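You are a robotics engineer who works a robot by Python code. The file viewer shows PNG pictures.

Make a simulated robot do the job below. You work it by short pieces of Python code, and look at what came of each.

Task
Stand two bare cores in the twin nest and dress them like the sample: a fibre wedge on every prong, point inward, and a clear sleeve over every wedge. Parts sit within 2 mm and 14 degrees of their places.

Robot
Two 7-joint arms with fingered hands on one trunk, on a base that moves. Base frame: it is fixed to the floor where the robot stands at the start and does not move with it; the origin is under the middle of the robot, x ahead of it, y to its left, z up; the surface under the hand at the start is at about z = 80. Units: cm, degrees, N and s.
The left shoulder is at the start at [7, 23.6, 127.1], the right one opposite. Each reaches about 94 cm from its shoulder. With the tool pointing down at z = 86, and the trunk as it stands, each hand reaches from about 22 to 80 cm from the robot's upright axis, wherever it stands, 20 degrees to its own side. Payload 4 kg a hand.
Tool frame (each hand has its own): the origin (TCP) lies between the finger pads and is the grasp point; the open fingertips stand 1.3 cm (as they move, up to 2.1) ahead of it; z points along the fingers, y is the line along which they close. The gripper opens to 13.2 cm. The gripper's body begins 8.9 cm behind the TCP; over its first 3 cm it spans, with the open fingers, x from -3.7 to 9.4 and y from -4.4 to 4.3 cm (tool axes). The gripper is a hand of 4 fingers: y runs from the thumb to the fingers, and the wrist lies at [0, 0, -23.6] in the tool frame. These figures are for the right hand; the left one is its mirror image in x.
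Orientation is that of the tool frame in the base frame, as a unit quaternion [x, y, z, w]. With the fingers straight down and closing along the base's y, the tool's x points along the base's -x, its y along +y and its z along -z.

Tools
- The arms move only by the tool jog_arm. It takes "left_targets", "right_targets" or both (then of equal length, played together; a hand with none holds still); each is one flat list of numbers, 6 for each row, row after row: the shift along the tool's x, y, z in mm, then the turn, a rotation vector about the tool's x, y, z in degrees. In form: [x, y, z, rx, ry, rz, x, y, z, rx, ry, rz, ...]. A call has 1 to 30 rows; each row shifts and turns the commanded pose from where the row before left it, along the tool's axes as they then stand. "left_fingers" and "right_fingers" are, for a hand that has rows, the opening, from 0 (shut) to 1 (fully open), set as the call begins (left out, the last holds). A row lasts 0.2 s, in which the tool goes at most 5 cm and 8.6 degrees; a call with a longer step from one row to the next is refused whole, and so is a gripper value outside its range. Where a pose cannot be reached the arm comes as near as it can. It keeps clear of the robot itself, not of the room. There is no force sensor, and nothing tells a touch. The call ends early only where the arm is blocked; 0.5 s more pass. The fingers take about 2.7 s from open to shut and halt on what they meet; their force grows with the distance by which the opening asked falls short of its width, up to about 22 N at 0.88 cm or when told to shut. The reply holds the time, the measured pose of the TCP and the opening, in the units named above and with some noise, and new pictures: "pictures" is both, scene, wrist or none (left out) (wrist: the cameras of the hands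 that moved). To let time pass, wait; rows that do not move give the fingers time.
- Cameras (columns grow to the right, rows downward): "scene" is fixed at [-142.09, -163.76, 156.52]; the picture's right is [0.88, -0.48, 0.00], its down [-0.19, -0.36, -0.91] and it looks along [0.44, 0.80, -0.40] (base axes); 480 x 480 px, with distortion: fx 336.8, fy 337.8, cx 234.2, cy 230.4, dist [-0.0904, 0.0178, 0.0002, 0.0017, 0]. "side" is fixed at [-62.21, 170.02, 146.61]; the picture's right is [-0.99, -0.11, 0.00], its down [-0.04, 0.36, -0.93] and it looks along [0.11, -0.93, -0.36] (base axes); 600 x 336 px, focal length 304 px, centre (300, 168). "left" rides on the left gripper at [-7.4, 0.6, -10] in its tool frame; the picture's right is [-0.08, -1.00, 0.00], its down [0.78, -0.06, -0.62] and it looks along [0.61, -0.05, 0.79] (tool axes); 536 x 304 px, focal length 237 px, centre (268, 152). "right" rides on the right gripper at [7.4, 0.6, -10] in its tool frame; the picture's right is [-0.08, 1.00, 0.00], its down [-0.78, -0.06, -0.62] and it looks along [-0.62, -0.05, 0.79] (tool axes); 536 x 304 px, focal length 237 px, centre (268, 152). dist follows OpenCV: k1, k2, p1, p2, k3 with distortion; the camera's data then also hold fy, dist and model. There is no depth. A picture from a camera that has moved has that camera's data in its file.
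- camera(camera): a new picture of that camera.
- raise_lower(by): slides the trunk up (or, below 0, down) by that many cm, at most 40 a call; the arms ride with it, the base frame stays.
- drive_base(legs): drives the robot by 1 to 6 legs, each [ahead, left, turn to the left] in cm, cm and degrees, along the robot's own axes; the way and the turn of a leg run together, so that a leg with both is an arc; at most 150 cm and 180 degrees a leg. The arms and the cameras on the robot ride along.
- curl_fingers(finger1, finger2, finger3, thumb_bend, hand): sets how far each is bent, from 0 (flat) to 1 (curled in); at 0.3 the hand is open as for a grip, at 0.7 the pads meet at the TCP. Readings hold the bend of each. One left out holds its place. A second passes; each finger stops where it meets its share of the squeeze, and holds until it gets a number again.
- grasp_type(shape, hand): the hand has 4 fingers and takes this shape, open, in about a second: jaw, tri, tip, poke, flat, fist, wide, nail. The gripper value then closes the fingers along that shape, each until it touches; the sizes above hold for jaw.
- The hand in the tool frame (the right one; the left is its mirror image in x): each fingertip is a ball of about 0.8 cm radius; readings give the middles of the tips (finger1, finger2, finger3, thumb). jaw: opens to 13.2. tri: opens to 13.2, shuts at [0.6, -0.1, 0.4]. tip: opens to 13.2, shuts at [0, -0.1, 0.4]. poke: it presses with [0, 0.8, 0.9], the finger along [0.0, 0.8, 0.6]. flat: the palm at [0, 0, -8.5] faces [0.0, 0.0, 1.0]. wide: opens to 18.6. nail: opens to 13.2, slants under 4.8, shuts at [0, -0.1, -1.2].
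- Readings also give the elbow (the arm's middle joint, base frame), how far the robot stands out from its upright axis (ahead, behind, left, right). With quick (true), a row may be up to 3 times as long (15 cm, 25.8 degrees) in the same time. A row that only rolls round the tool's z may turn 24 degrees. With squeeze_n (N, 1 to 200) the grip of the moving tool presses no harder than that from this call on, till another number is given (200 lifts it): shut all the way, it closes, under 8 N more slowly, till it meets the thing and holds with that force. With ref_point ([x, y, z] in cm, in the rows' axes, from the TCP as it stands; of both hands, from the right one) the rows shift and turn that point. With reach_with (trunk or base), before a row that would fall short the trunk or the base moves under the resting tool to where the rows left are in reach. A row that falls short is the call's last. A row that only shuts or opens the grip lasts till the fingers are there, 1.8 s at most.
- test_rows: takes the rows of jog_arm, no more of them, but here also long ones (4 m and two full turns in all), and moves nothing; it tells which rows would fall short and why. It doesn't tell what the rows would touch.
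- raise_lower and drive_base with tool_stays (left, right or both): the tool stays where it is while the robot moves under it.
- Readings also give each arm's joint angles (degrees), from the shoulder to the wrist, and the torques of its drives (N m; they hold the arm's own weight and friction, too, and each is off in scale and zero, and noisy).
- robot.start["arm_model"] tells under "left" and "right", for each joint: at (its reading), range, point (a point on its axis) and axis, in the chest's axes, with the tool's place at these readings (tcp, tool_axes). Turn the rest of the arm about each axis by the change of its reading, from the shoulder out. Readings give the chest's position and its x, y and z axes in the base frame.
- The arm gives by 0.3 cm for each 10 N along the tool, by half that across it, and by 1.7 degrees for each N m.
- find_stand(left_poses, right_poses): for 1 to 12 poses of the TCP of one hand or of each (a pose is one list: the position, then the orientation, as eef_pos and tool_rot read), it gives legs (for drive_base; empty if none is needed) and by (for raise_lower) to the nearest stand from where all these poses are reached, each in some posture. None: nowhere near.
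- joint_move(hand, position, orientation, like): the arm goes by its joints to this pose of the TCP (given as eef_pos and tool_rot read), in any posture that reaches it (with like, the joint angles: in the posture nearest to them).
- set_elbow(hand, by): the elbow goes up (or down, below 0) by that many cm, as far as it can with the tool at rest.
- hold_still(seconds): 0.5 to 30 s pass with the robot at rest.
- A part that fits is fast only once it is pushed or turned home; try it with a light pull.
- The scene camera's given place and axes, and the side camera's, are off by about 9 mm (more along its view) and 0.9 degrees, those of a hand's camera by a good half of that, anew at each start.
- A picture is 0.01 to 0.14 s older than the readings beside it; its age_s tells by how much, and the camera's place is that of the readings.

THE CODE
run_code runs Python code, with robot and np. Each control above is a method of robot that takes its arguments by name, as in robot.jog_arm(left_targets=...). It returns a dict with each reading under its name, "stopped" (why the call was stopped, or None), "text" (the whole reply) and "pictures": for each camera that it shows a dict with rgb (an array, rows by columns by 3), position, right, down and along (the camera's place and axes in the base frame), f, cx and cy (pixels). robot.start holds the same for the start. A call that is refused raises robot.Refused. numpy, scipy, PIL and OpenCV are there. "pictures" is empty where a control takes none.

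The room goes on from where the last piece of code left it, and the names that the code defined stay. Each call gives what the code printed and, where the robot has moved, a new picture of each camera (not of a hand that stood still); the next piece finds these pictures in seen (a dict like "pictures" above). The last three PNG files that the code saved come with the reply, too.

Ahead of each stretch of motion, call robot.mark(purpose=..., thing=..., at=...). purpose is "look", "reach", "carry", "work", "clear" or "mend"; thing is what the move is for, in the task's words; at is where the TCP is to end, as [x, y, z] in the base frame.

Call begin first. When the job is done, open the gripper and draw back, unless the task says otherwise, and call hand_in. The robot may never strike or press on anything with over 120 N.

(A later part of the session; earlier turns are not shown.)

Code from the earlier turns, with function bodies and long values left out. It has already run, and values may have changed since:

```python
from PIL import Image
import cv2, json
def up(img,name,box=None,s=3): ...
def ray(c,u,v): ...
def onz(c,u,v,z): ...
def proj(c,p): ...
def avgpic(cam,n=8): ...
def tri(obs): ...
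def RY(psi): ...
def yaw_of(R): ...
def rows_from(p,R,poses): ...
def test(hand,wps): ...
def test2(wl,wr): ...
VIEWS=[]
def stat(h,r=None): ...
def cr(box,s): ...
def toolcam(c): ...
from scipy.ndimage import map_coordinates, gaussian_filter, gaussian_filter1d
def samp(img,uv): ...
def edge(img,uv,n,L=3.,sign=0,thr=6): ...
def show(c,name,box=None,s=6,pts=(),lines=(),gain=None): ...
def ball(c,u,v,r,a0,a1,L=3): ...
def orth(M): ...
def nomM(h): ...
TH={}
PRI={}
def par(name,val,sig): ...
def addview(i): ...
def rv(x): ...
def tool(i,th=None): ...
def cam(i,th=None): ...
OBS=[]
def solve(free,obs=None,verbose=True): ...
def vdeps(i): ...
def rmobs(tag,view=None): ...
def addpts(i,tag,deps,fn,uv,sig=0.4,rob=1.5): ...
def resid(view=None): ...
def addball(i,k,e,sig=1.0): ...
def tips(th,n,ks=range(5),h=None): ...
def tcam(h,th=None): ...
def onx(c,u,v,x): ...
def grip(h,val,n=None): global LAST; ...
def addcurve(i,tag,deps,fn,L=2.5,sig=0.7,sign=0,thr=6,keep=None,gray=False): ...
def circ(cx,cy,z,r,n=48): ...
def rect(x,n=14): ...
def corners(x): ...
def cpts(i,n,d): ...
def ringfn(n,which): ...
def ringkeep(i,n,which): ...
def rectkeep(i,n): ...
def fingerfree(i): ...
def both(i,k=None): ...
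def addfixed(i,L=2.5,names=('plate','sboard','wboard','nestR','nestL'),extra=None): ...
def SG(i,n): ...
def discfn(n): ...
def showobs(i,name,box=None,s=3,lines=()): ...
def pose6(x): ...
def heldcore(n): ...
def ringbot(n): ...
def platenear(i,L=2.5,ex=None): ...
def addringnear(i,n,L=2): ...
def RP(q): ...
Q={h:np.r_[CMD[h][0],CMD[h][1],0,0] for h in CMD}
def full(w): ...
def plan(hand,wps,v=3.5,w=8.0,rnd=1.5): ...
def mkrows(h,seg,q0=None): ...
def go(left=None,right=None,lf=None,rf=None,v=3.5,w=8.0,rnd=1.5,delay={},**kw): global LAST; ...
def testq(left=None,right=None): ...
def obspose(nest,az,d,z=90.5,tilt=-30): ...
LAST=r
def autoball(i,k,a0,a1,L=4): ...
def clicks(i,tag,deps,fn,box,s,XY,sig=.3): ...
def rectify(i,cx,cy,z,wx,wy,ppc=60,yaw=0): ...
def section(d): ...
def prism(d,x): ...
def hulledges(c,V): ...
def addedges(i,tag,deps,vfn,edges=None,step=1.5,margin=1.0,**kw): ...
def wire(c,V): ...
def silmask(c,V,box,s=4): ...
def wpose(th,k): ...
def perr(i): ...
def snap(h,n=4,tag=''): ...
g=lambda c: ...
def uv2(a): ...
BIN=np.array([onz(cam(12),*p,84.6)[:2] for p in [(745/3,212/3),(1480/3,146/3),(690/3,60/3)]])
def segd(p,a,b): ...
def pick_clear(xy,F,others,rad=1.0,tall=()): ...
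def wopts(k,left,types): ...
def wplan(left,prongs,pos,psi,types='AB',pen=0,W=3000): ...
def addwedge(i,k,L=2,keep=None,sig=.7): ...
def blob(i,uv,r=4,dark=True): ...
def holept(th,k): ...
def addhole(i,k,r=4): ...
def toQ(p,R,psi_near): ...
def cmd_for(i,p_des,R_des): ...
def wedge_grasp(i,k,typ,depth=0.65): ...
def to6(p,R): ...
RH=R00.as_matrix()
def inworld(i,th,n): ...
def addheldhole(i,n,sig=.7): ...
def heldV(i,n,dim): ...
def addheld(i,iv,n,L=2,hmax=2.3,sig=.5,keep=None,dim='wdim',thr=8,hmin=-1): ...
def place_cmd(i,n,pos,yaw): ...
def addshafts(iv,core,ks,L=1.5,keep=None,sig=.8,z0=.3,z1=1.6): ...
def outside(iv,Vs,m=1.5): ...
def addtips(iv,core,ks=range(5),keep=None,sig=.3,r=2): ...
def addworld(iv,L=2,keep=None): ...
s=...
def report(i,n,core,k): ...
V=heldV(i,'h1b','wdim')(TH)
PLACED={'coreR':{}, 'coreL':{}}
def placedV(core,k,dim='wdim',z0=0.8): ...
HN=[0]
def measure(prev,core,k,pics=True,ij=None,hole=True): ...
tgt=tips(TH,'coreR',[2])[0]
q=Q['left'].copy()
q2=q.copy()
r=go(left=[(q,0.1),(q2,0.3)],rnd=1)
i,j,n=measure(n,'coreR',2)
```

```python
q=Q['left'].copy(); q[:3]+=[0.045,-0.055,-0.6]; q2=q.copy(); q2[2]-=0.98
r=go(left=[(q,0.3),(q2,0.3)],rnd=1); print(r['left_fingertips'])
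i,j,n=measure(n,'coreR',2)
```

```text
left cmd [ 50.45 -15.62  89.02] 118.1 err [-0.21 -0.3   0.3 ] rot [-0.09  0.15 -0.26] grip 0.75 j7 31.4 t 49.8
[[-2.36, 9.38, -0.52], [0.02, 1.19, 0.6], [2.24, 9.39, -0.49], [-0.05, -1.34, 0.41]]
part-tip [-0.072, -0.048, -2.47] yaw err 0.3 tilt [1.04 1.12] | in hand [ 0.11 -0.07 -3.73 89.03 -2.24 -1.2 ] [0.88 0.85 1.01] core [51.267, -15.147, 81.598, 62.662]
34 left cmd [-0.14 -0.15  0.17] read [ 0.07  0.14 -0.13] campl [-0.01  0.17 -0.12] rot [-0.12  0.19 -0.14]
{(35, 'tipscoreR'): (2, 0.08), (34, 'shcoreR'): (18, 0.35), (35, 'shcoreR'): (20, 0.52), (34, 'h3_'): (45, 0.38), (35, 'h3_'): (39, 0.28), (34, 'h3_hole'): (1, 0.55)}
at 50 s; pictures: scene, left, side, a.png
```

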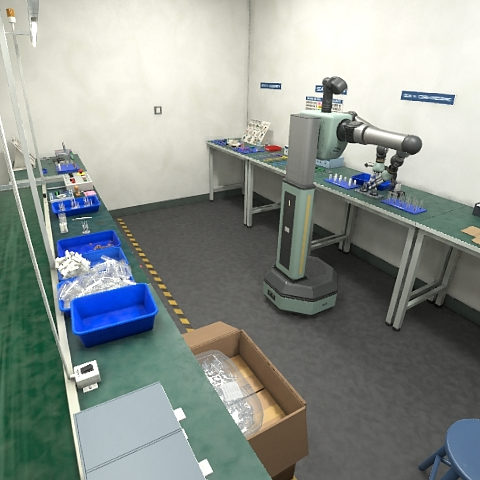

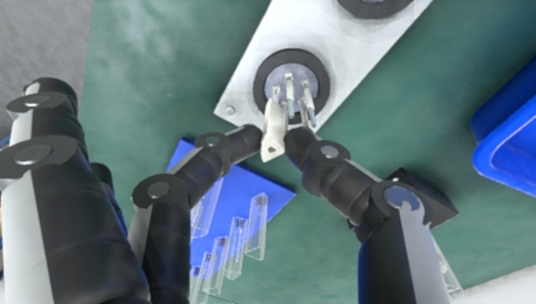

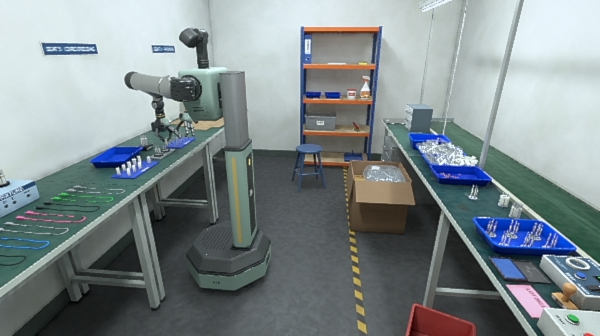

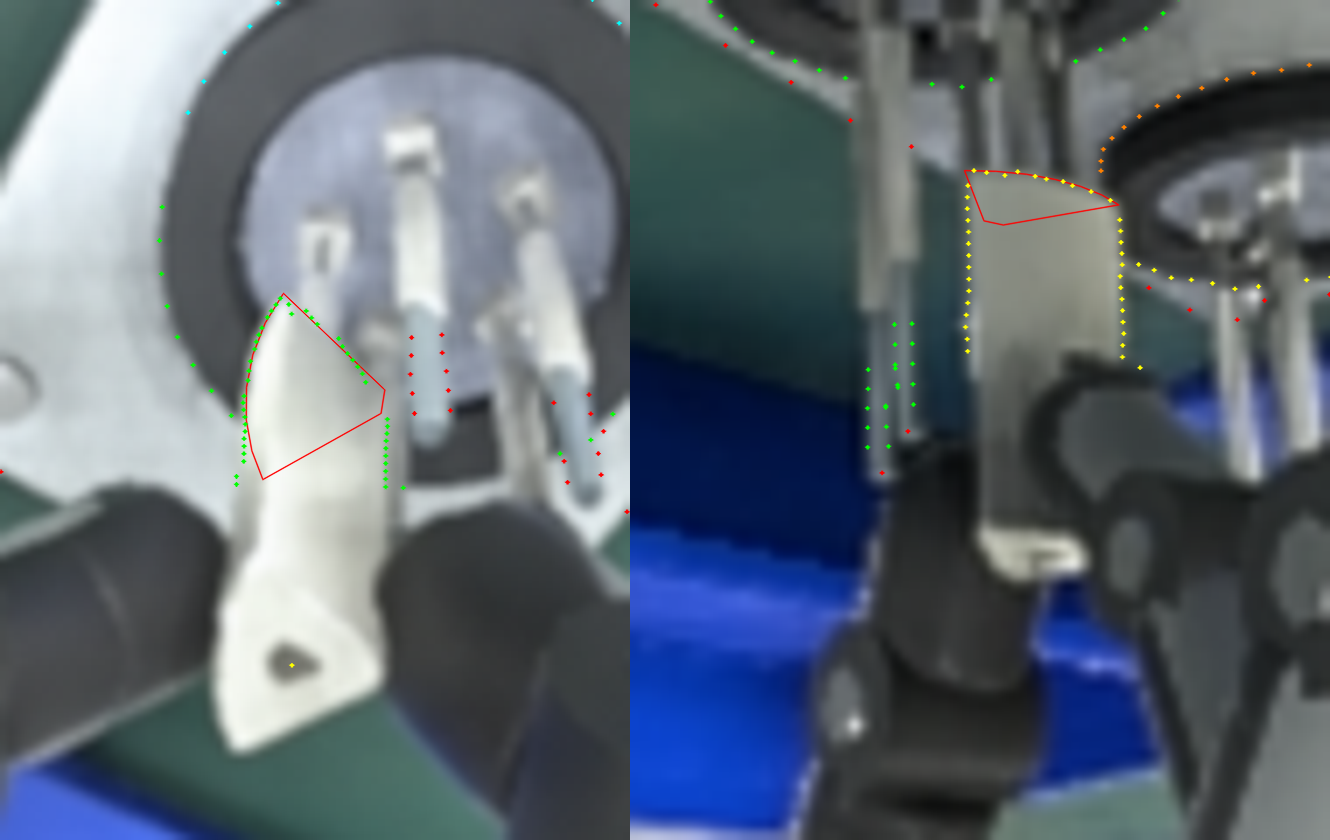

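```python
robot.mark(purpose='clear',thing='fibre wedge',at=[float(x) for x in Q['left'][:3]])
r=grip('left',0.17)
i=snap('left'); j=snap('right')
V=placedV('coreR',2)
a=show(cam(i),None,(235,50,335,170),7,lines=[wire(cam(i),V)]); b=show(cam(j),None,(238,105,308,189),10,lines=[wire(cam(j),V)])
Image.fromarray(np.hstack([a,b])).save('a.png')
```

```text
left cmd [ 50.45 -15.62  89.02] 118.1 err [-0.2  -0.29  0.33] rot [-0.25  0.11 -0.25] grip 2.41 j7 31.4 t 51.5
[0.01, 1.84, 0.49] [0.04, -2.21, 0.4] None
at 52 s; pictures: scene, left, side, a.png
```

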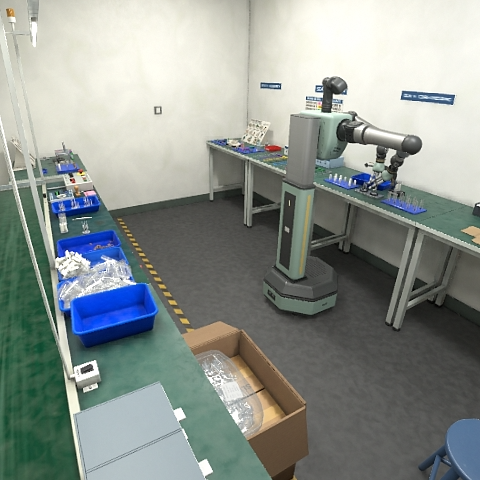

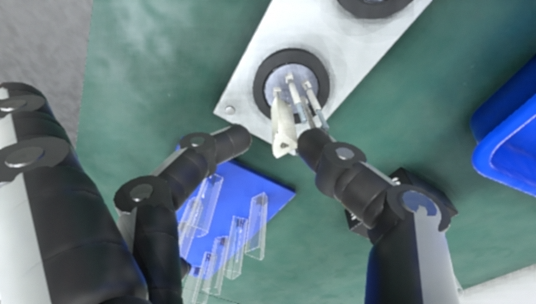

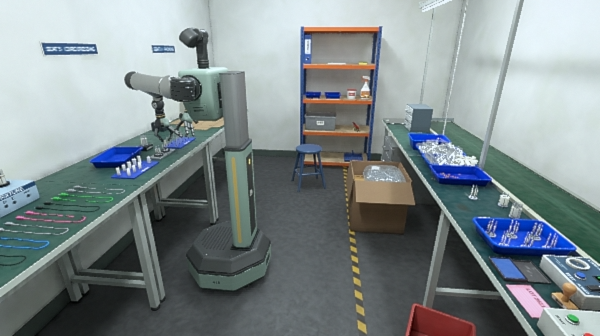

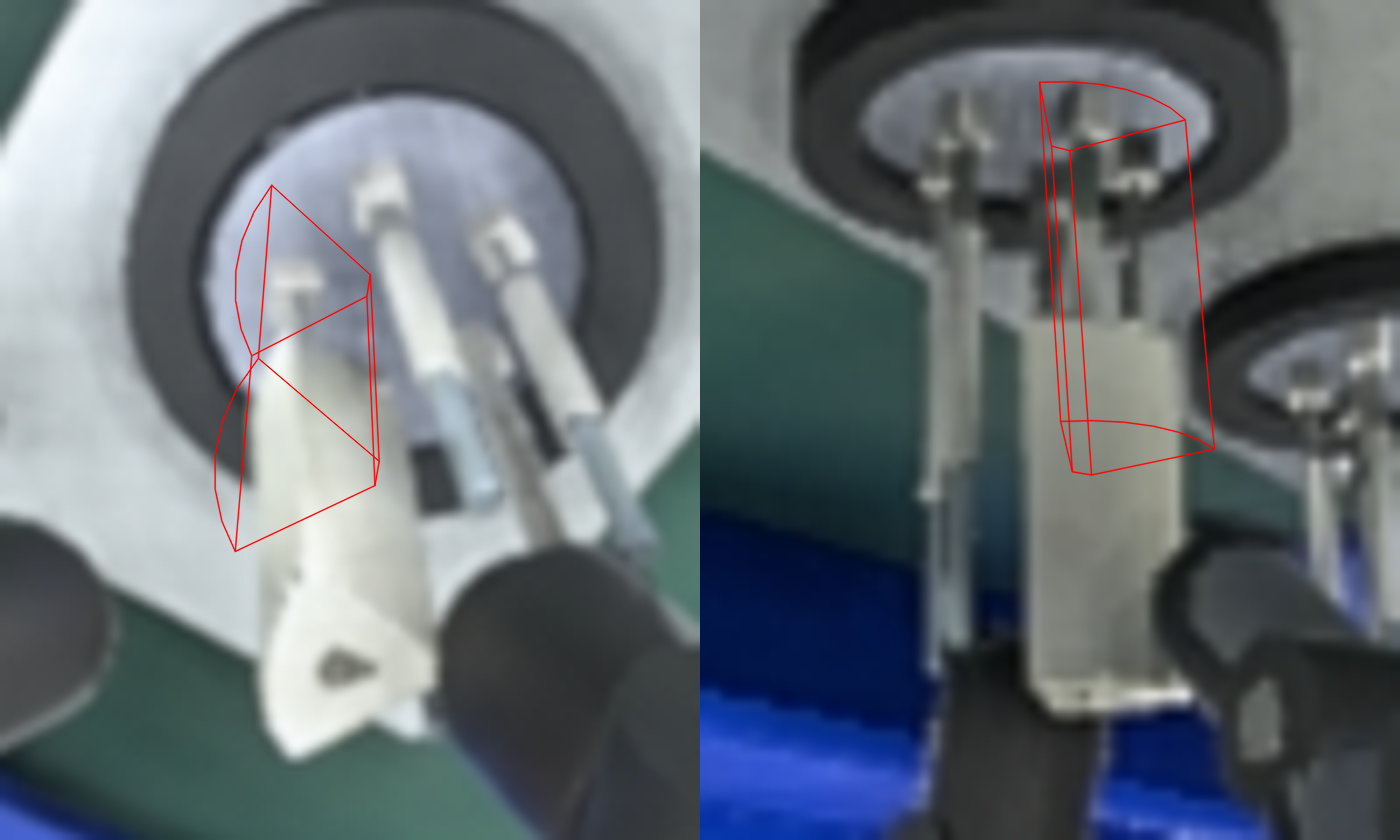

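```python
robot.mark(purpose='clear',thing='fibre wedge',at=[float(x) for x in Q['left'][:3]+[0,0,0.9]])
q=Q['left'].copy(); q[2]+=0.9
r=go(left=[(q,0.25)],rnd=1)
i=snap('left'); j=snap('right')
a=show(cam(i),None,(235,50,335,170),7,lines=[wire(cam(i),V)],pts=[proj(cam(i),tips(TH,'coreR'))]); b=show(cam(j),None,(238,105,308,189),10,lines=[wire(cam(j),V)],pts=[proj(cam(j),tips(TH,'coreR'))])
Image.fromarray(np.hstack([a,b])).save('a.png')
```

```text
left cmd [ 50.45 -15.62  89.92] 118.1 err [-0.12 -0.18  0.21] rot [-0.25  0.11 -0.25] grip 2.41 j7 31.6 t 52.9
at 53 s; pictures: scene, left, side, a.png
```

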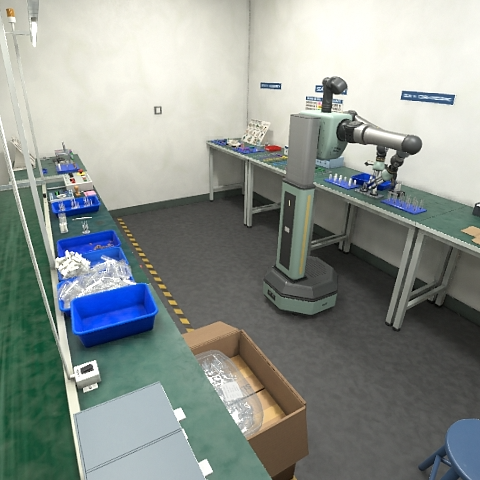

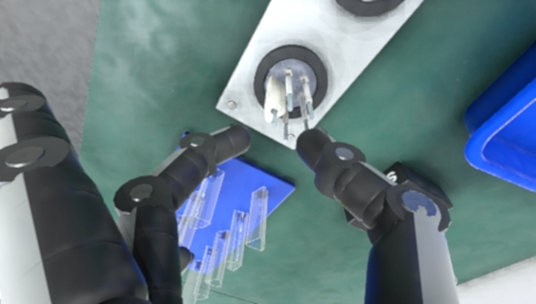

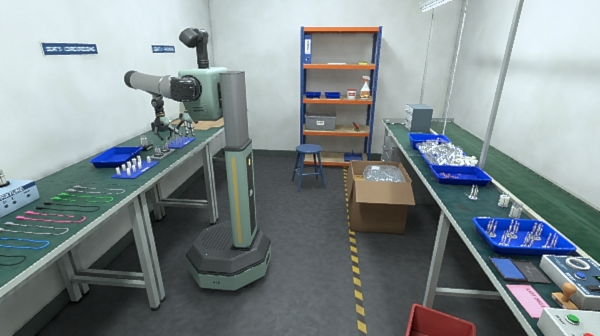

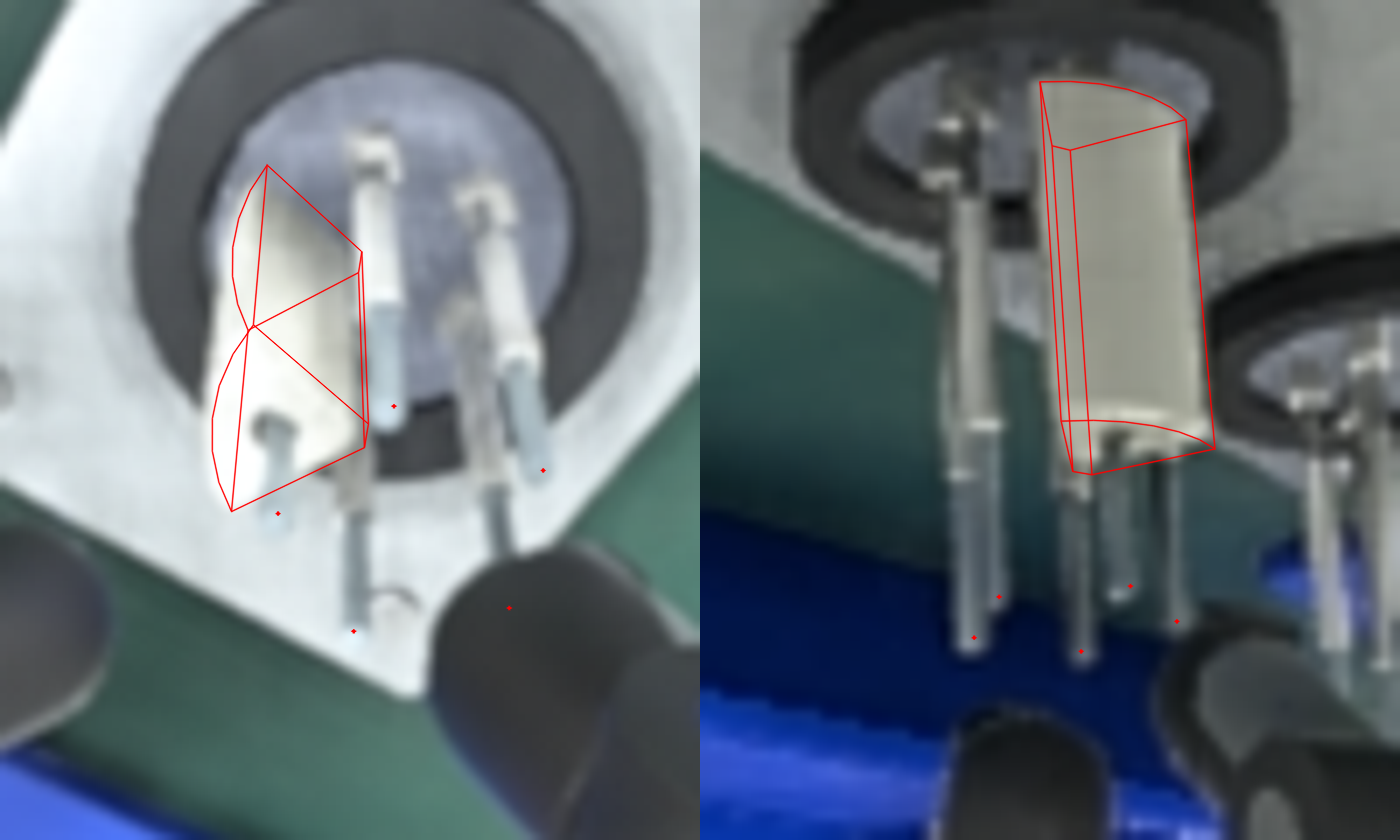

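```python
PLACED['coreR'][2]='w'
def allV(): return [placedV(c_,m,z0=Z0[0]) for c_ in PLACED for m in PLACED[c_]]
Z0=[0.7]
def refit_core(views,core,Ls=(2.5,2,1.5,1.2),pic=True):
    PRI[core]=(TH[core].copy(),np.array([.08,.08,.01,6]))
    for L in Ls:
        for iv in views:
            Vs=allV(); addworld(iv,max(L,1.5),outside(iv,Vs))
            right=VIEWS[iv]['hand']=='right'
            addshafts(iv,core,range(5),L=L*(0.7 if right else 1),z1=1.4)
            if right: addtips(iv,core)
        solve(['v%d'%iv for iv in views]+[core],obs=[o for o in OBS if o['view'] in views],verbose=False)
    print(core,np.round(TH[core],3).tolist(),{(o['view'],o['tag']):(len(o['e']),round(float(np.sqrt(np.mean(o['fn'](TH,cam(o['view']))**2))),2)) for o in OBS if o['view'] in views and core in o['tag']})
refit_core((i,j),'coreR')
def seat(views,core,k,dim='wdim',z0=None,L=2):
    n='seat'; par(n,[0,0,Z0[0] if z0 is None else z0,0,0,0],np.array([.08,.08,.3,8,1.5,1.5]))
    def vfn(th):
        t=tips(th,core,[k],h=0)[0]; x=th[n]; return prism(th[dim],[t[0]+x[0],t[1]+x[1],t[2]+x[2],th[core][3]+72*k+x[3],x[4],x[5]])
    for LL in (L,1.5,1.2):
        for iv in views: addedges(iv,n,[n],vfn,L=LL,keep=both(iv),thr=8)
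        s=solve([n],obs=[o for o in OBS if o['tag']==n],verbose=False)
    print('seat',core,k,TH[n],s[n]); V=vfn(TH); rmobs(n); return V
V=seat((i,j),'coreR',2)
a=showobs(i,None,(235,50,335,170),7,lines=[wire(cam(i),V)[:2]]); b=showobs(j,None,(238,105,308,189),10,lines=[wire(cam(j),V)[:2]])
Image.fromarray(np.hstack([a,b])).save('a.png')
PG=[(n,k) for n in('coreR','coreL') for k in range(5) if k not in PLACED[n]]
for ty,pen in (('A',0),('AB',4),('AB',0)):
    res=wplan([0,2,3,4,5,6,7,8,9],PG,TH['nestR'],118,ty,pen,800)
    if res: print(ty,pen,res[0]); [print('  ',h) for h in res[1]]
```

```text
coreR [51.307, -15.177, 81.591, 65.073] {(38, 'shcoreR'): (37, 0.3), (39, 'shcoreR'): (39, 0.3), (39, 'tipscoreR'): (5, 0.38)}
seat coreR 2 [-0.06 -0.06  0.71  0.2  -0.67 -0.62] [0.01 0.02 0.02 1.05 0.44 0.32]
dead at 0
dead at 8
dead at 8
at 53 s; pictures: a.png
```

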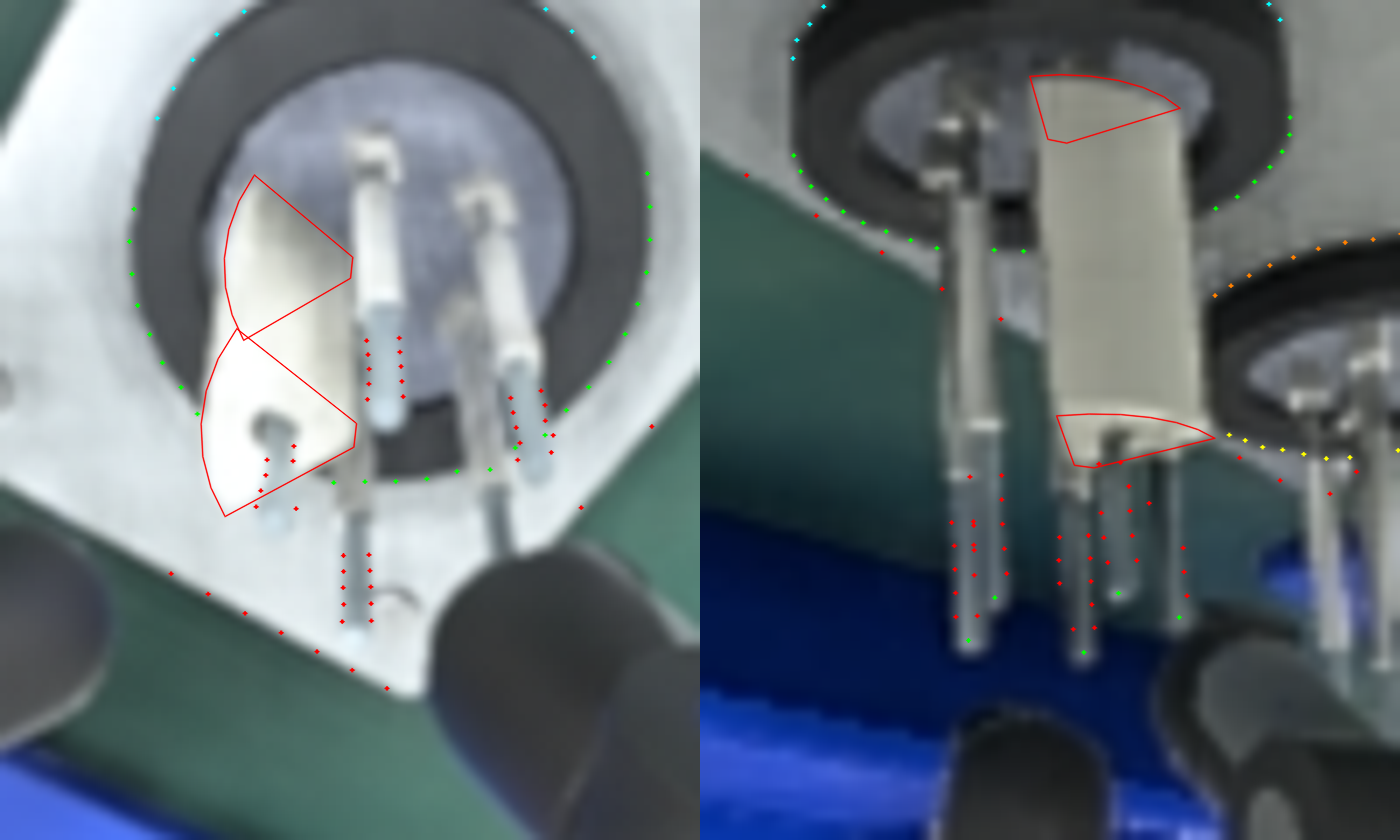

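```python
def pick_clear(xy,F,others,rad=0.95,tall=()):
    f=uv2(F); s=uv2(F-90); m=9
    for sg in (-1,1):
        a=xy+f*9.0+s*2.3*sg; b=xy+f*10.3+s*2.3*sg
        for o in others: m=min(m,segd(o,a,b)-0.8-rad)
        for o,ro in tall: m=min(m,segd(o,a-f*2.5,b)-1.0-ro)
        n=BIN[1]-BIN[0]; n=np.array([-n[1],n[0]])/np.linalg.norm(n)
        for q in (a,b): m=min(m,max(-(q-BIN[0])@n,q[1]-BIN[0][1]-4)-0.8)
    return m
rem=[0,2,3,4,5,6,7,8,9]
for k in rem: print(k,round(TH['w%d'%k][2]),[round(pick_clear(TH['w%d'%k][:2],TH['w%d'%k][2]+d,[TH['w%d'%j][:2] for j in rem if j!=k],tall=[(TH['nestL'],2.1)]),1) for d in(0,180)],[round(pick_clear(TH['w%d'%k][:2],TH['w%d'%k][2]+d,[],tall=[(TH['nestL'],2.1)]),1) for d in(0,180)])
for ty,pen in (('A',0),('AB',4),('AB',0)):
    res=wplan(rem,PG,TH['nestR'],118,ty,pen,1500)
    if res: print(ty,pen,res[0]); [print('  ',h) for h in res[1]]
```

```text
0 111 [np.float64(-0.7), np.float64(-0.5)] [9, np.float64(-0.5)]
2 277 [np.float64(-0.5), np.float64(-0.5)] [np.float64(7.4), np.float64(6.6)]
3 23 [np.float64(-0.2), np.float64(5.8)] [np.float64(3.2), 9]
4 21 [np.float64(1.7), np.float64(5.9)] [np.float64(7.9), 9]
5 88 [np.float64(-0.0), np.float64(0.4)] [np.float64(0.5), np.float64(0.4)]
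6 241 [np.float64(-0.1), np.float64(-1.3)] [np.float64(5.1), np.float64(-1.3)]
7 108 [np.float64(-1.2), np.float64(-1.2)] [np.float64(6.2), np.float64(-0.5)]
8 241 [np.float64(-0.1), np.float64(2.9)] [np.float64(6.5), np.float64(8.6)]
9 230 [np.float64(-0.6), 9] [np.float64(7.2), 9]
dead at 1
dead at 8
dead at 8
at 53 s; pictures: none, as the robot has not moved
```

```python
def pick_clear(xy,F,others,rad=0.95,tall=()):
    f=uv2(F); s=uv2(F-90); m=9
    for sg in (-1,1):
        a=xy+f*9.0+s*2.3*sg; b=xy+f*10.3+s*2.3*sg
        for o,ro in tall: m=min(m,segd(o,a-f*2.5,b)-1.0-ro)
    return m
for ty,pen in (('A',0),('AB',3),('AB',0)):
    res=wplan(rem,PG,TH['nestR'],118,ty,pen,2500)
    if res: print(ty,pen,res[0]); [print('  ',h[:5]) for h in res[1]]
```

```text
dead at 3
AB 3 180.4492408141405
   (6, 'A', 151, ('coreR', 3), 191)
   (4, 'B', 111, ('coreR', 4), 83)
   (7, 'A', 18, ('coreR', 1), 47)
   (5, 'A', -2, ('coreR', 0), -25)
   (3, 'A', -67, ('coreL', 0), -48)
   (8, 'B', -29, ('coreL', 3), -12)
   (0, 'A', 21, ('coreL', 1), 24)
   (2, 'B', 7, ('coreL', 4), 60)
   (9, 'A', 140, ('coreL', 2), 96)
AB 0 167.27086812125572
   (3, 'B', 113, ('coreR', 4), 83)
   (7, 'A', 18, ('coreR', 1), 47)
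   (5, 'A', -2, ('coreR', 0), -25)
   (6, 'B', -29, ('coreR', 3), 11)
   (0, 'A', 21, ('coreL', 1), 24)
   (8, 'B', -29, ('coreL', 2), -84)
   (4, 'A', -69, ('coreL', 0), -48)
   (9, 'B', -40, ('coreL', 3), -12)
   (2, 'B', 7, ('coreL', 4), 60)
at 53 s; pictures: none, as the robot has not moved
```

```python
WLEFT=[0,2,3,4,5,6,7,8,9]
def near(a,b): return a+360*round((b-a)/360)
def w_hover(k,typ,psi):
    x=TH['w%d'%k]; psi=near(x[2]+(90 if typ=='B' else -90),psi)
    robot.mark(purpose='reach',thing='fibre wedge',at=[float(x[0]),float(x[1]),84.7])
    p=Q['left'].copy(); p[2]=90.7; t=np.array([x[0]+.17,x[1]+.08,86.9,psi,-4,0]); t1=t.copy(); t1[2]=90.2; t1[1]-=1
    go(left=[(p,1.5),t1,(t,2)],lf=0.17,v=3.3)
    i=snap('left'); PRI['w%d'%k]=(TH['w%d'%k].copy(),np.array([.06,.06,8]))
    for L in (3,2,1.5):
        addfixed(i,L=L,names=('wboard',))
        for m in WLEFT:
            uv=proj(cam(i),holept(TH,m))[0]
            if m==k or (15<uv[0]<520 and 15<uv[1]<135): addwedge(i,m,L,sig=.6 if m==k else 1.5)
        addhole(i,k,5)
        solve(['v%d'%i,'w%d'%k],obs=[o for o in OBS if o['view']==i],verbose=False)
    print('w',k,TH['w%d'%k],[(o['tag'],len(o['e']),round(float(np.sqrt(np.mean(o['fn'](TH,cam(i))**2))),2)) for o in OBS if o['view']==i]); perr(i)
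    show(cam(i),'a.png',(225,65,325,150),5,lines=[wire(cam(i),prism(TH['wdim'],wpose(TH,k)))[:2]])
    return i
def w_pick(i,k,typ,depth=0.55):
    x=TH['w%d'%k]; F=x[2]+(180 if typ=='B' else 0); xy=x[:2]-0.065*uv2(x[2])+0.03*uv2(F)
    Rd=RP([0,0,0,F-90,-4,0])
    q=cmd_for(i,[*xy,TH['wboard'][2]+TH['wdim'][3]-depth+0.5],Rd); q1=q.copy(); q1[2]+=1.5
    go(left=[(q1,1.2),(q,1.2)],rnd=1)
    r=grip('left',0.0,2); WLEFT.remove(k)
    return snap('left')
def w_lift(ig,k,typ,core,kp):
    tgt=tips(TH,core,[kp])[0]
    robot.mark(purpose='carry',thing='fibre wedge',at=[float(tgt[0]),float(tgt[1]),89.4])
    q=Q['left'].copy(); q[2]+=1.8; q2=q.copy(); q2[2]=90.5
    r=go(left=[(q,0.9),(q2,2)],rnd=1.5); i=snap('left')
    # expected in-hand pose: as it stood on the board when gripped
    p,R=tool(ig); R=R@RH.T; pw,Rw=pose6(wpose(TH,k)); x0=to6(R.T@(pw-p),R.T@Rw)
    HN[0]+=1; n='h%d_'%HN[0]
    par(n,x0,np.array([.2,.3,.08,6,4,3])); par(n+'s',[.92,.88,1.01],np.array([.05,.05,.01]))
    for L in (4,2.5,1.5,1.5):
        addheld(i,i,n,L,keep=lambda uv,P:uv[:,1]<127); addheldhole(i,n)
        s=solve([n,n+'s'],obs=[o for o in OBS if o['view']==i],verbose=False)
    print('expected',x0,'in hand',TH[n],TH[n+'s'],[(o['tag'],len(o['e']),round(float(np.sqrt(np.mean(o['fn'](TH,cam(i))**2))),2)) for o in OBS if o['view']==i])
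    a=show(cam(ig),None,(240,85,310,175),6); b=showobs(i,None,(240,85,310,175),6,lines=[wire(cam(i),heldV(i,n,'wdim')(TH))[:2]])
    Image.fromarray(np.hstack([a,b])).save('b.png')
    return i,n
ih=w_hover(3,'B',113)
```

```text
left cmd [49.43 21.91 86.9 ] 113.0 err [-0.19  0.01  0.19] rot [ 0.15  0.   -0.09] grip 2.41 j7 3.4 t 56.4
w 3 [49.28 21.83 21.31] [('wboard', 21, 0.72), ('w3', 80, 0.22), ('w4', 84, 0.23), ('w9', 98, 0.25), ('hole3', 1, 0.21)]
40 left cmd [-0.12  0.11  0.16] read [ 0.07  0.1  -0.03] campl [ 0.04  0.13 -0.17] rot [0.12 0.05 0.03]
at 56 s; pictures: scene, left, side, a.png
```

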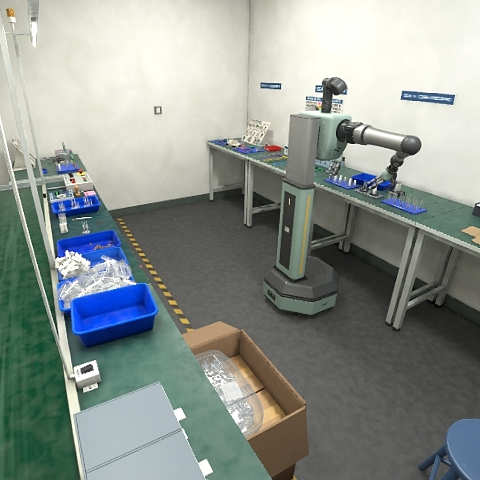

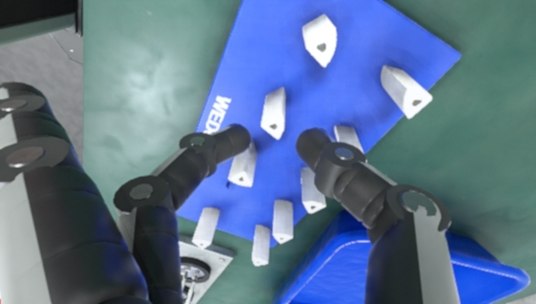

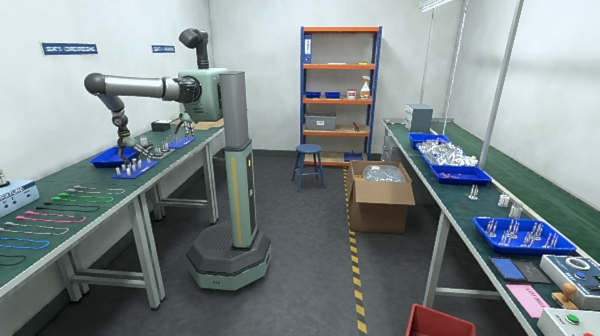

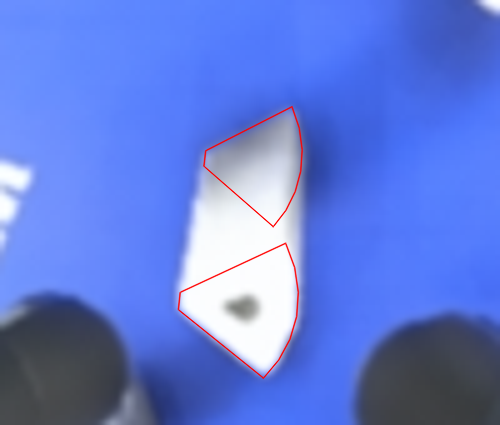

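```python
ig=w_pick(ih,3,'B'); i,n=w_lift(ig,3,'B','coreR',4); print(LAST['left_fingertips'])
```

```text
left cmd [49.32 21.68 84.54] 111.3 err [-0.18  0.07  0.28] rot [0.16 0.34 0.16] grip 2.41 j7 0.9 t 57.5
left cmd [49.32 21.68 84.54] 111.3 err [-0.17  0.07  0.3 ] rot [0.35 0.21 0.15] grip 1.28 j7 0.9 t 58.6
[0.0, 1.32, 0.52] [0.02, -1.54, 0.26] None
left cmd [49.32 21.68 90.5 ] 111.3 err [-0.13 -0.02  0.41] rot [0.29 0.12 0.25] grip 1.05 j7 3.5 t 60.2
expected [  0.07  -0.5   -4.05 -90.16  -4.09   0.14] in hand [ -0.02  -0.45  -4.04 -87.73  -5.64   0.01] [0.94 0.89 1.01] [('h4_', 57, 0.12), ('h4_hole', 1, 0.1)]
[[-2.31, 9.53, -0.59], [-0.03, 1.17, 0.47], [2.3, 9.51, -0.57], [0.06, -1.51, 0.34]]
at 60 s; pictures: scene, left, side, b.png
```

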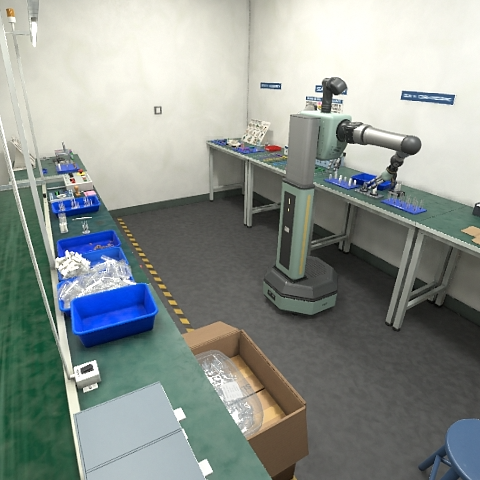

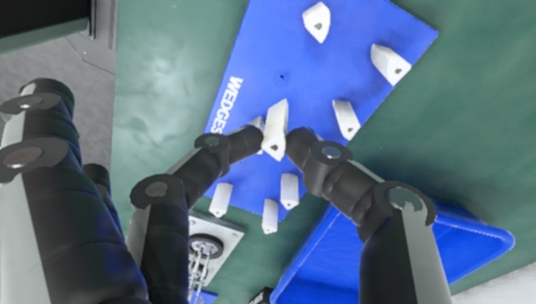

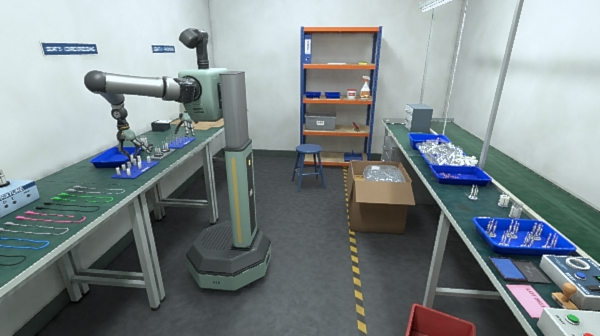

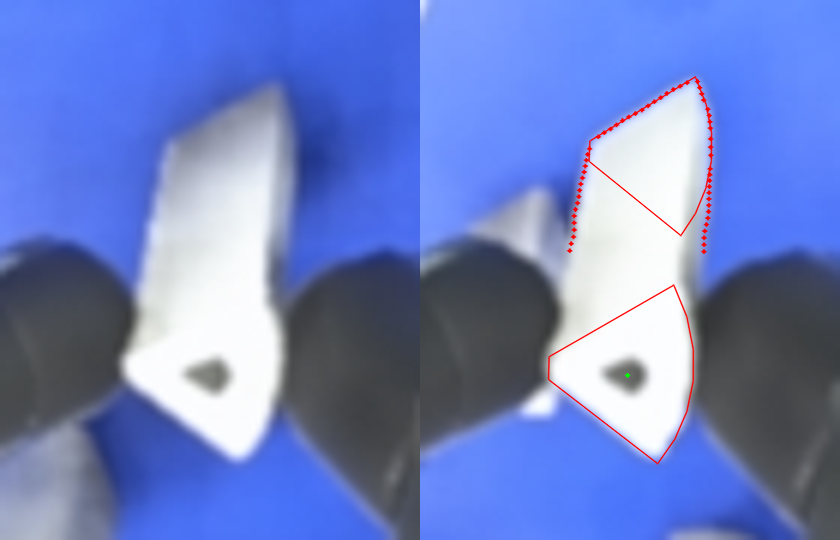

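```python
def w_carry(i,n,core,kp,psi,h=0.55):
    tgt=tips(TH,core,[kp])[0]; q=place_cmd(i,n,tgt+[0,0,h],TH[core][3]+72*kp); q[3]=near(q[3],psi)
    c=VIEWS[i]; e=tool(i)[0]-c['q'][:3]; q[:3]+=e-np.array([-0.1,-0.08,0.2])
    p=Q['left'].copy(); d=q[:2]-p[:2]; d/=np.linalg.norm(d); zt=q[2]+1.0
    p[:2]+=d*3; p[2]=zt; p[3:]+=(q[3:]-p[3:])*0.12; q1=q.copy(); q1[2]=zt; q1[:2]-=d*0.8
    go(left=[p,q1,(q,0.9)],v=3.2)
    return measure(n,core,kp)
def w_trim(i,n,core,kp,h=0.2,g=1.0):
    tgt=tips(TH,core,[kp])[0]; q=place_cmd(i,n,tgt+[0,0,h],TH[core][3]+72*kp); q[3]=near(q[3],Q['left'][3]); print('trim',q-Q['left'])
    go(left=[(q,0.25)],rnd=1)
    return measure(n,core,kp)
i,j,n=w_carry(i,n,'coreR',4,83)
```

```text
left cmd [ 52.51 -15.21  92.34] 80.6 err [-0.04  0.01  0.04] rot [0.01 0.12 0.07] grip 1.05 j7 -10.8 t 63.4
part-tip [0.045, 0.03, 0.53] yaw err -1.2 tilt [-1.18  0.79] | in hand [  0.01  -0.38  -3.9  -88.48  -5.04   1.14] [0.96 0.89 1.01] core [51.281, -15.171, 81.589, 65.482]
43 left cmd [-0.03 -0.06  0.03] read [ 0.01 -0.07 -0.01] campl [0.15 0.09 0.  ] rot [0.07 0.14 0.13]
{(44, 'tipscoreR'): (5, 0.44), (43, 'shcoreR'): (7, 0.86), (44, 'shcoreR'): (44, 0.35), (43, 'h5_'): (48, 0.48), (44, 'h5_'): (40, 0.2), (43, 'h5_hole'): (1, 0.14)}
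at 63 s; pictures: scene, left, side, a.png
```

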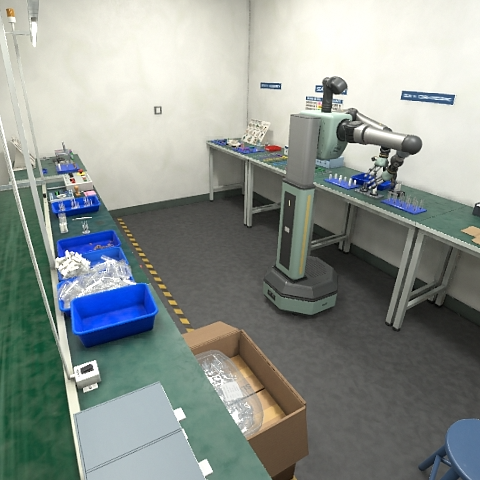

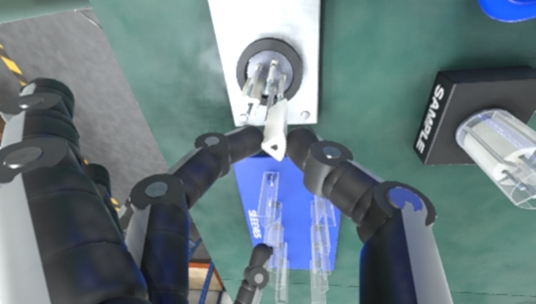

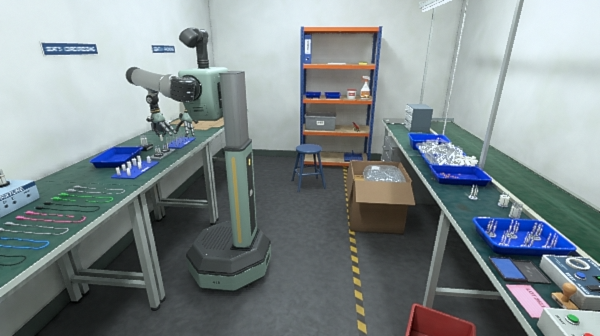

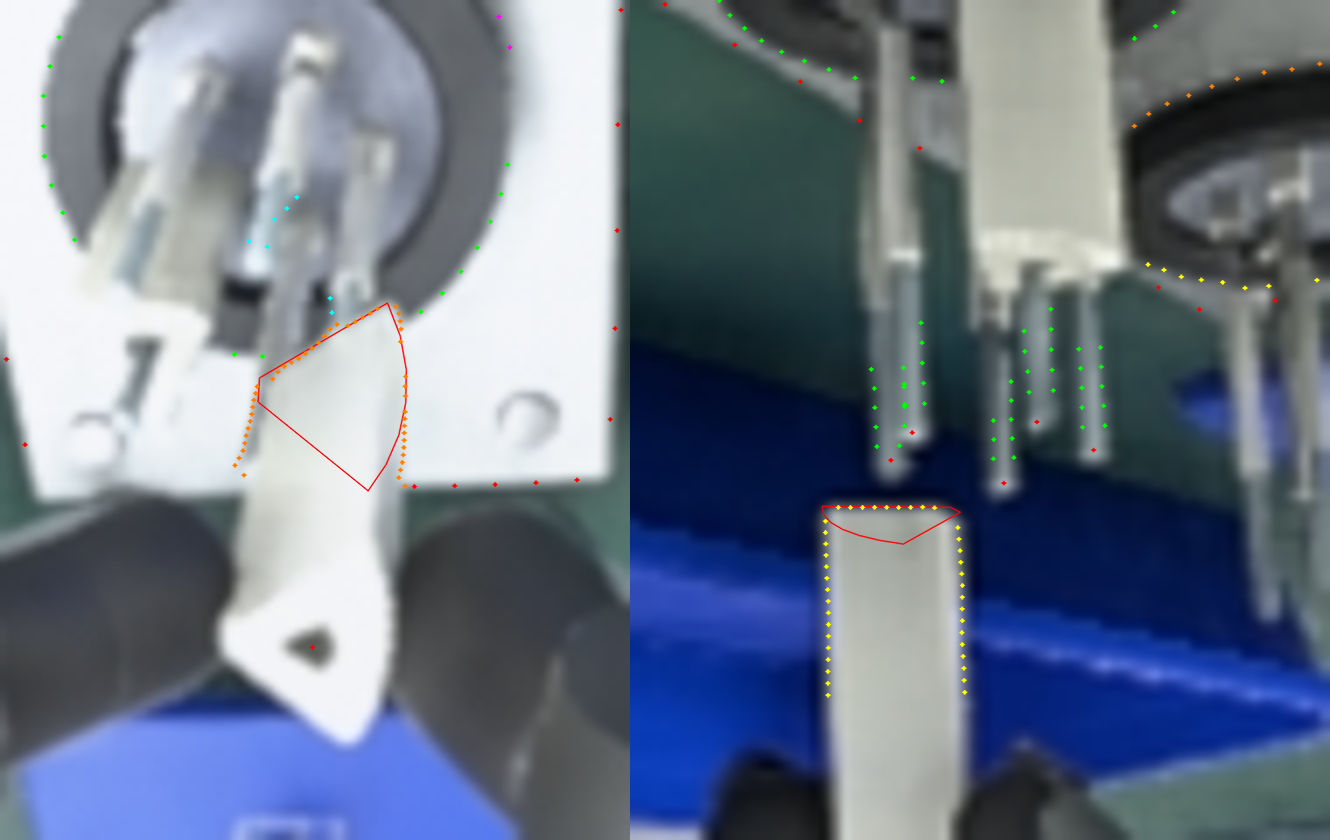

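```python
il=42
for v in (41,42,43):
    o=blob(v,np.array([274.5,147.5]),6); print(v,o)
a=show(cam(42),None,(250,90,300,170),11,gain=(120,255)); b=show(cam(43),None,(250,90,300,170),11,gain=(120,255))
m=a.copy(); m[...,0]=a[...,0]; m[...,1]=b[...,0]; m[...,2]=b[...,0]
Image.fromarray(np.hstack([a,b,m])).save('a.png')
```

```text
41 [275.1  147.62]
42 [274.6  147.57]
43 [274.66 147.48]
at 63 s; pictures: a.png
```

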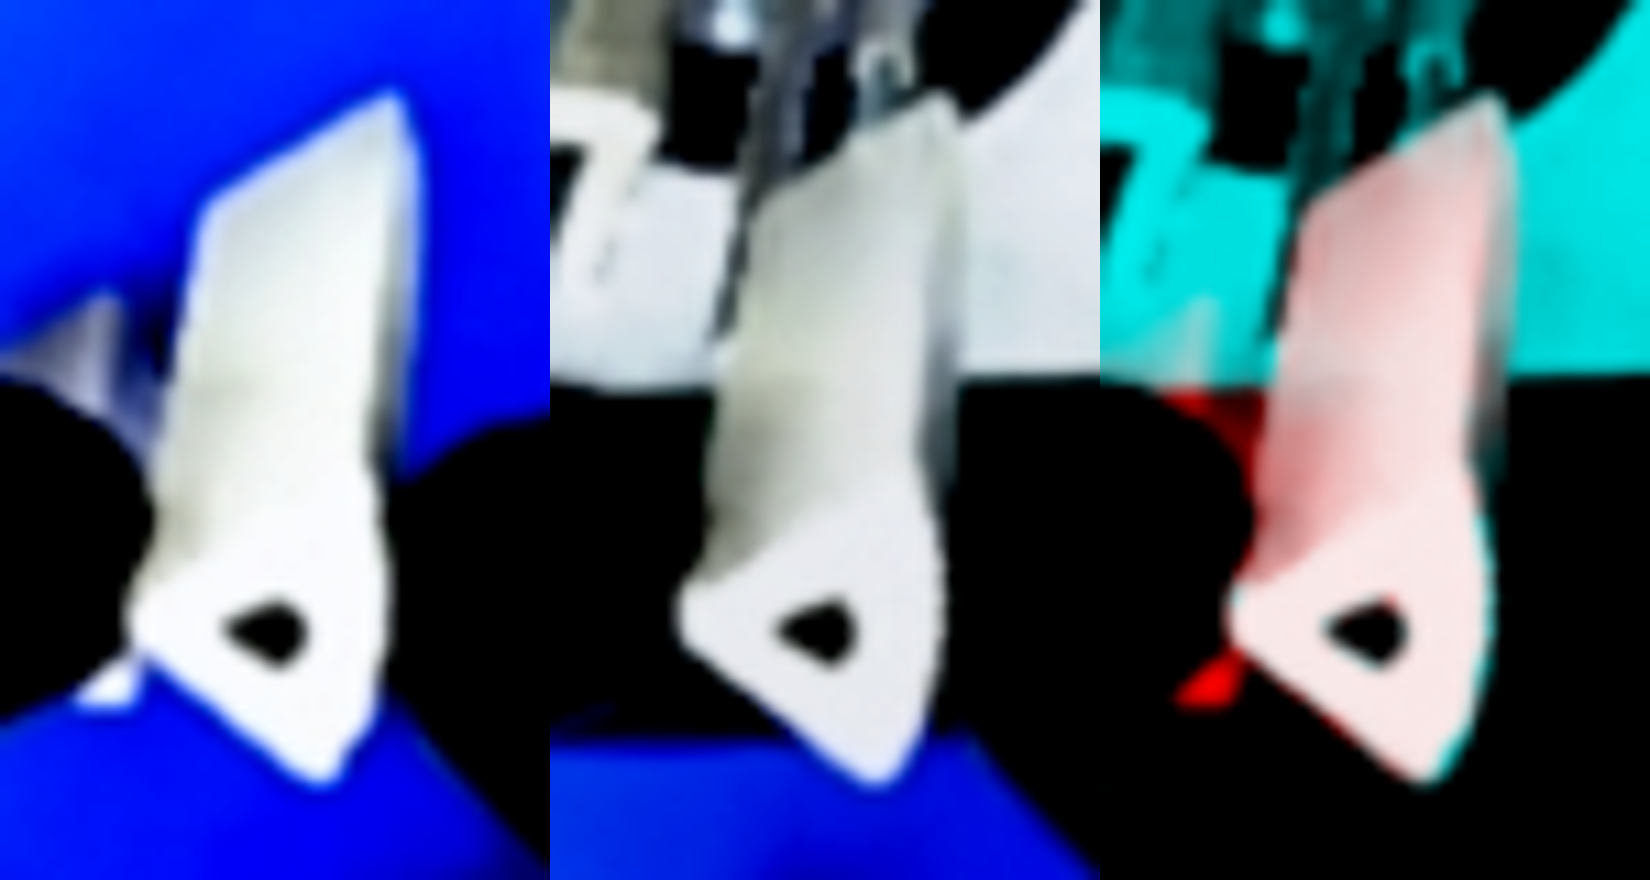

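```python
HOLD={}
def measure(n,core,k,pics=True,ij=None):
    i,j=ij or (snap('left'),snap('right')); il=HOLD['view']
    h0=[o for o in OBS if o['view']==il and o['tag']==n+'hole'][0]['e'][0]; h1=blob(i,h0,6)
    PRI[core]=(TH[core].copy(),np.array([.03,.03,.01,1.5]))
    for rep in range(4):
        L=[3.5,2,1.5,1.5][rep]; V=heldV(i,n,'wdim')(TH); Vs=[V]+allV()
        addworld(i,L,outside(i,Vs)); addworld(j,L,outside(j,Vs))
        addtips(j,core,keep=outside(j,[V]))
        if rep>0: addshafts(i,core,range(5),keep=outside(i,[V]),z1=1.3); addshafts(j,core,range(5),L=1,keep=outside(j,[V]),z1=1.2)
        addheld(i,j,n,min(L,2),hmax=2.0)
        s=solve(['v%d'%i,'v%d'%j,n,n+'s',core],obs=[o for o in OBS if o['view'] in (i,j) or o['tag'].startswith(n)],verbose=False)
    report(i,n,core,k); print('hole moved px',h1-h0)
    print({(o['view'],o['tag']):(len(o['e']),round(float(np.sqrt(np.mean(o['fn'](TH,cam(o['view']))**2))),2)) for o in OBS if (o['view'] in(i,j) and core in o['tag']) or o['tag'].startswith(n)})
    if pics:
        V=heldV(i,n,'wdim')(TH); m=proj(cam(j),tips(TH,core).mean(0))[0].astype(int)
        a=showobs(i,None,(230,55,320,175),5,lines=[wire(cam(i),V)[0]]); b=showobs(j,None,(m[0]-30,m[1]-35,m[0]+30,m[1]+25),10,lines=[wire(cam(j),V)[0]])
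        Image.fromarray(np.hstack([a,b])).save('a.png')
    return i,j,n
HOLD['view']=42; rmobs('h5_');rmobs('h5_hole')
i,j,n=measure('h4_','coreR',4,ij=(43,44))
```

```text
part-tip [0.088, 0.079, 0.521] yaw err -1.0 tilt [-0.5   0.18] | in hand [  0.05  -0.43  -3.91 -88.2   -5.48   0.36] [0.93 0.88 1.01] core [51.282, -15.183, 81.586, 65.589]
hole moved px [ 0.05 -0.1 ]
{(42, 'h4_'): (57, 0.12), (42, 'h4_hole'): (1, 0.23), (44, 'tipscoreR'): (5, 0.44), (43, 'shcoreR'): (31, 0.59), (44, 'shcoreR'): (46, 0.37), (44, 'h4_'): (40, 0.12)}
at 63 s; pictures: a.png
```

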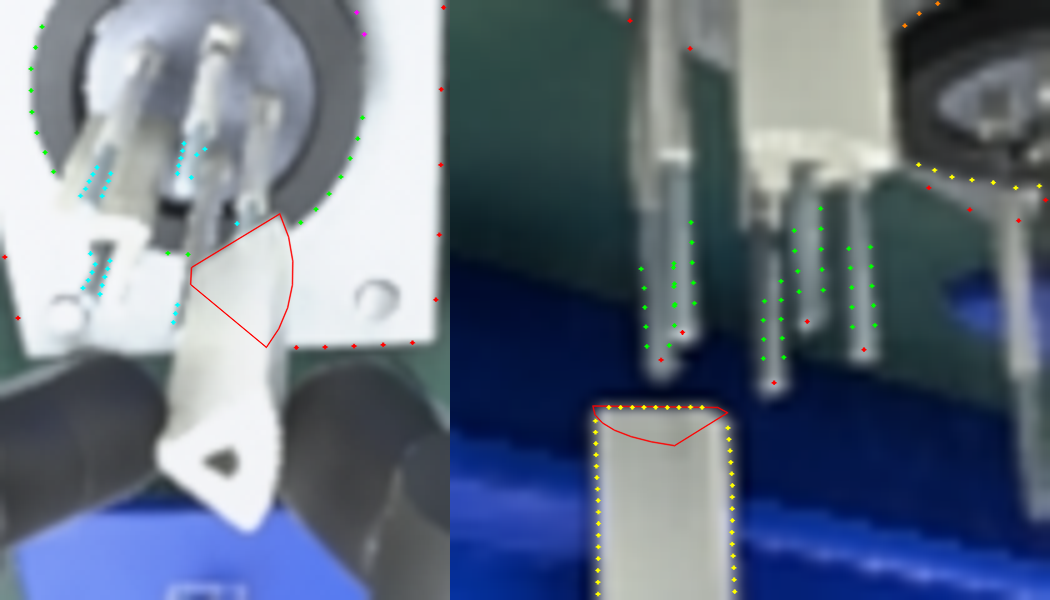

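```python
def w_trim(i,n,core,kp,h=0.2):
    tgt=tips(TH,core,[kp])[0]+np.r_[0.02*uv2(TH[core][3]+72*kp),h]; q=place_cmd(i,n,tgt,TH[core][3]+72*kp); q[3]=near(q[3],Q['left'][3]); print('trim',q-Q['left'])
    go(left=[(q,0.25)],rnd=1)
    return measure(n,core,kp)
i,j,n=w_trim(i,n,'coreR',4)
```

```text
trim [-0.08 -0.12 -0.32  1.06  0.1  -0.52]
left cmd [ 52.43 -15.33  92.02] 81.6 err [-0.19  0.05  0.19] rot [ 0.02  0.08 -0.01] grip 1.05 j7 -9.7 t 64.2
part-tip [-0.081, 0.011, 0.367] yaw err -0.2 tilt [ 0.14 -0.  ] | in hand [  0.05  -0.43  -3.9  -88.22  -5.43   0.26] [0.93 0.88 1.01] core [51.283, -15.185, 81.587, 65.63]
hole moved px [ 0.03 -0.11]
{(42, 'h4_'): (57, 0.12), (42, 'h4_hole'): (1, 0.31), (44, 'h4_'): (40, 0.11), (46, 'tipscoreR'): (4, 0.14), (45, 'shcoreR'): (27, 0.61), (46, 'shcoreR'): (44, 0.32), (46, 'h4_'): (40, 0.13)}
at 64 s; pictures: scene, side, a.png
```

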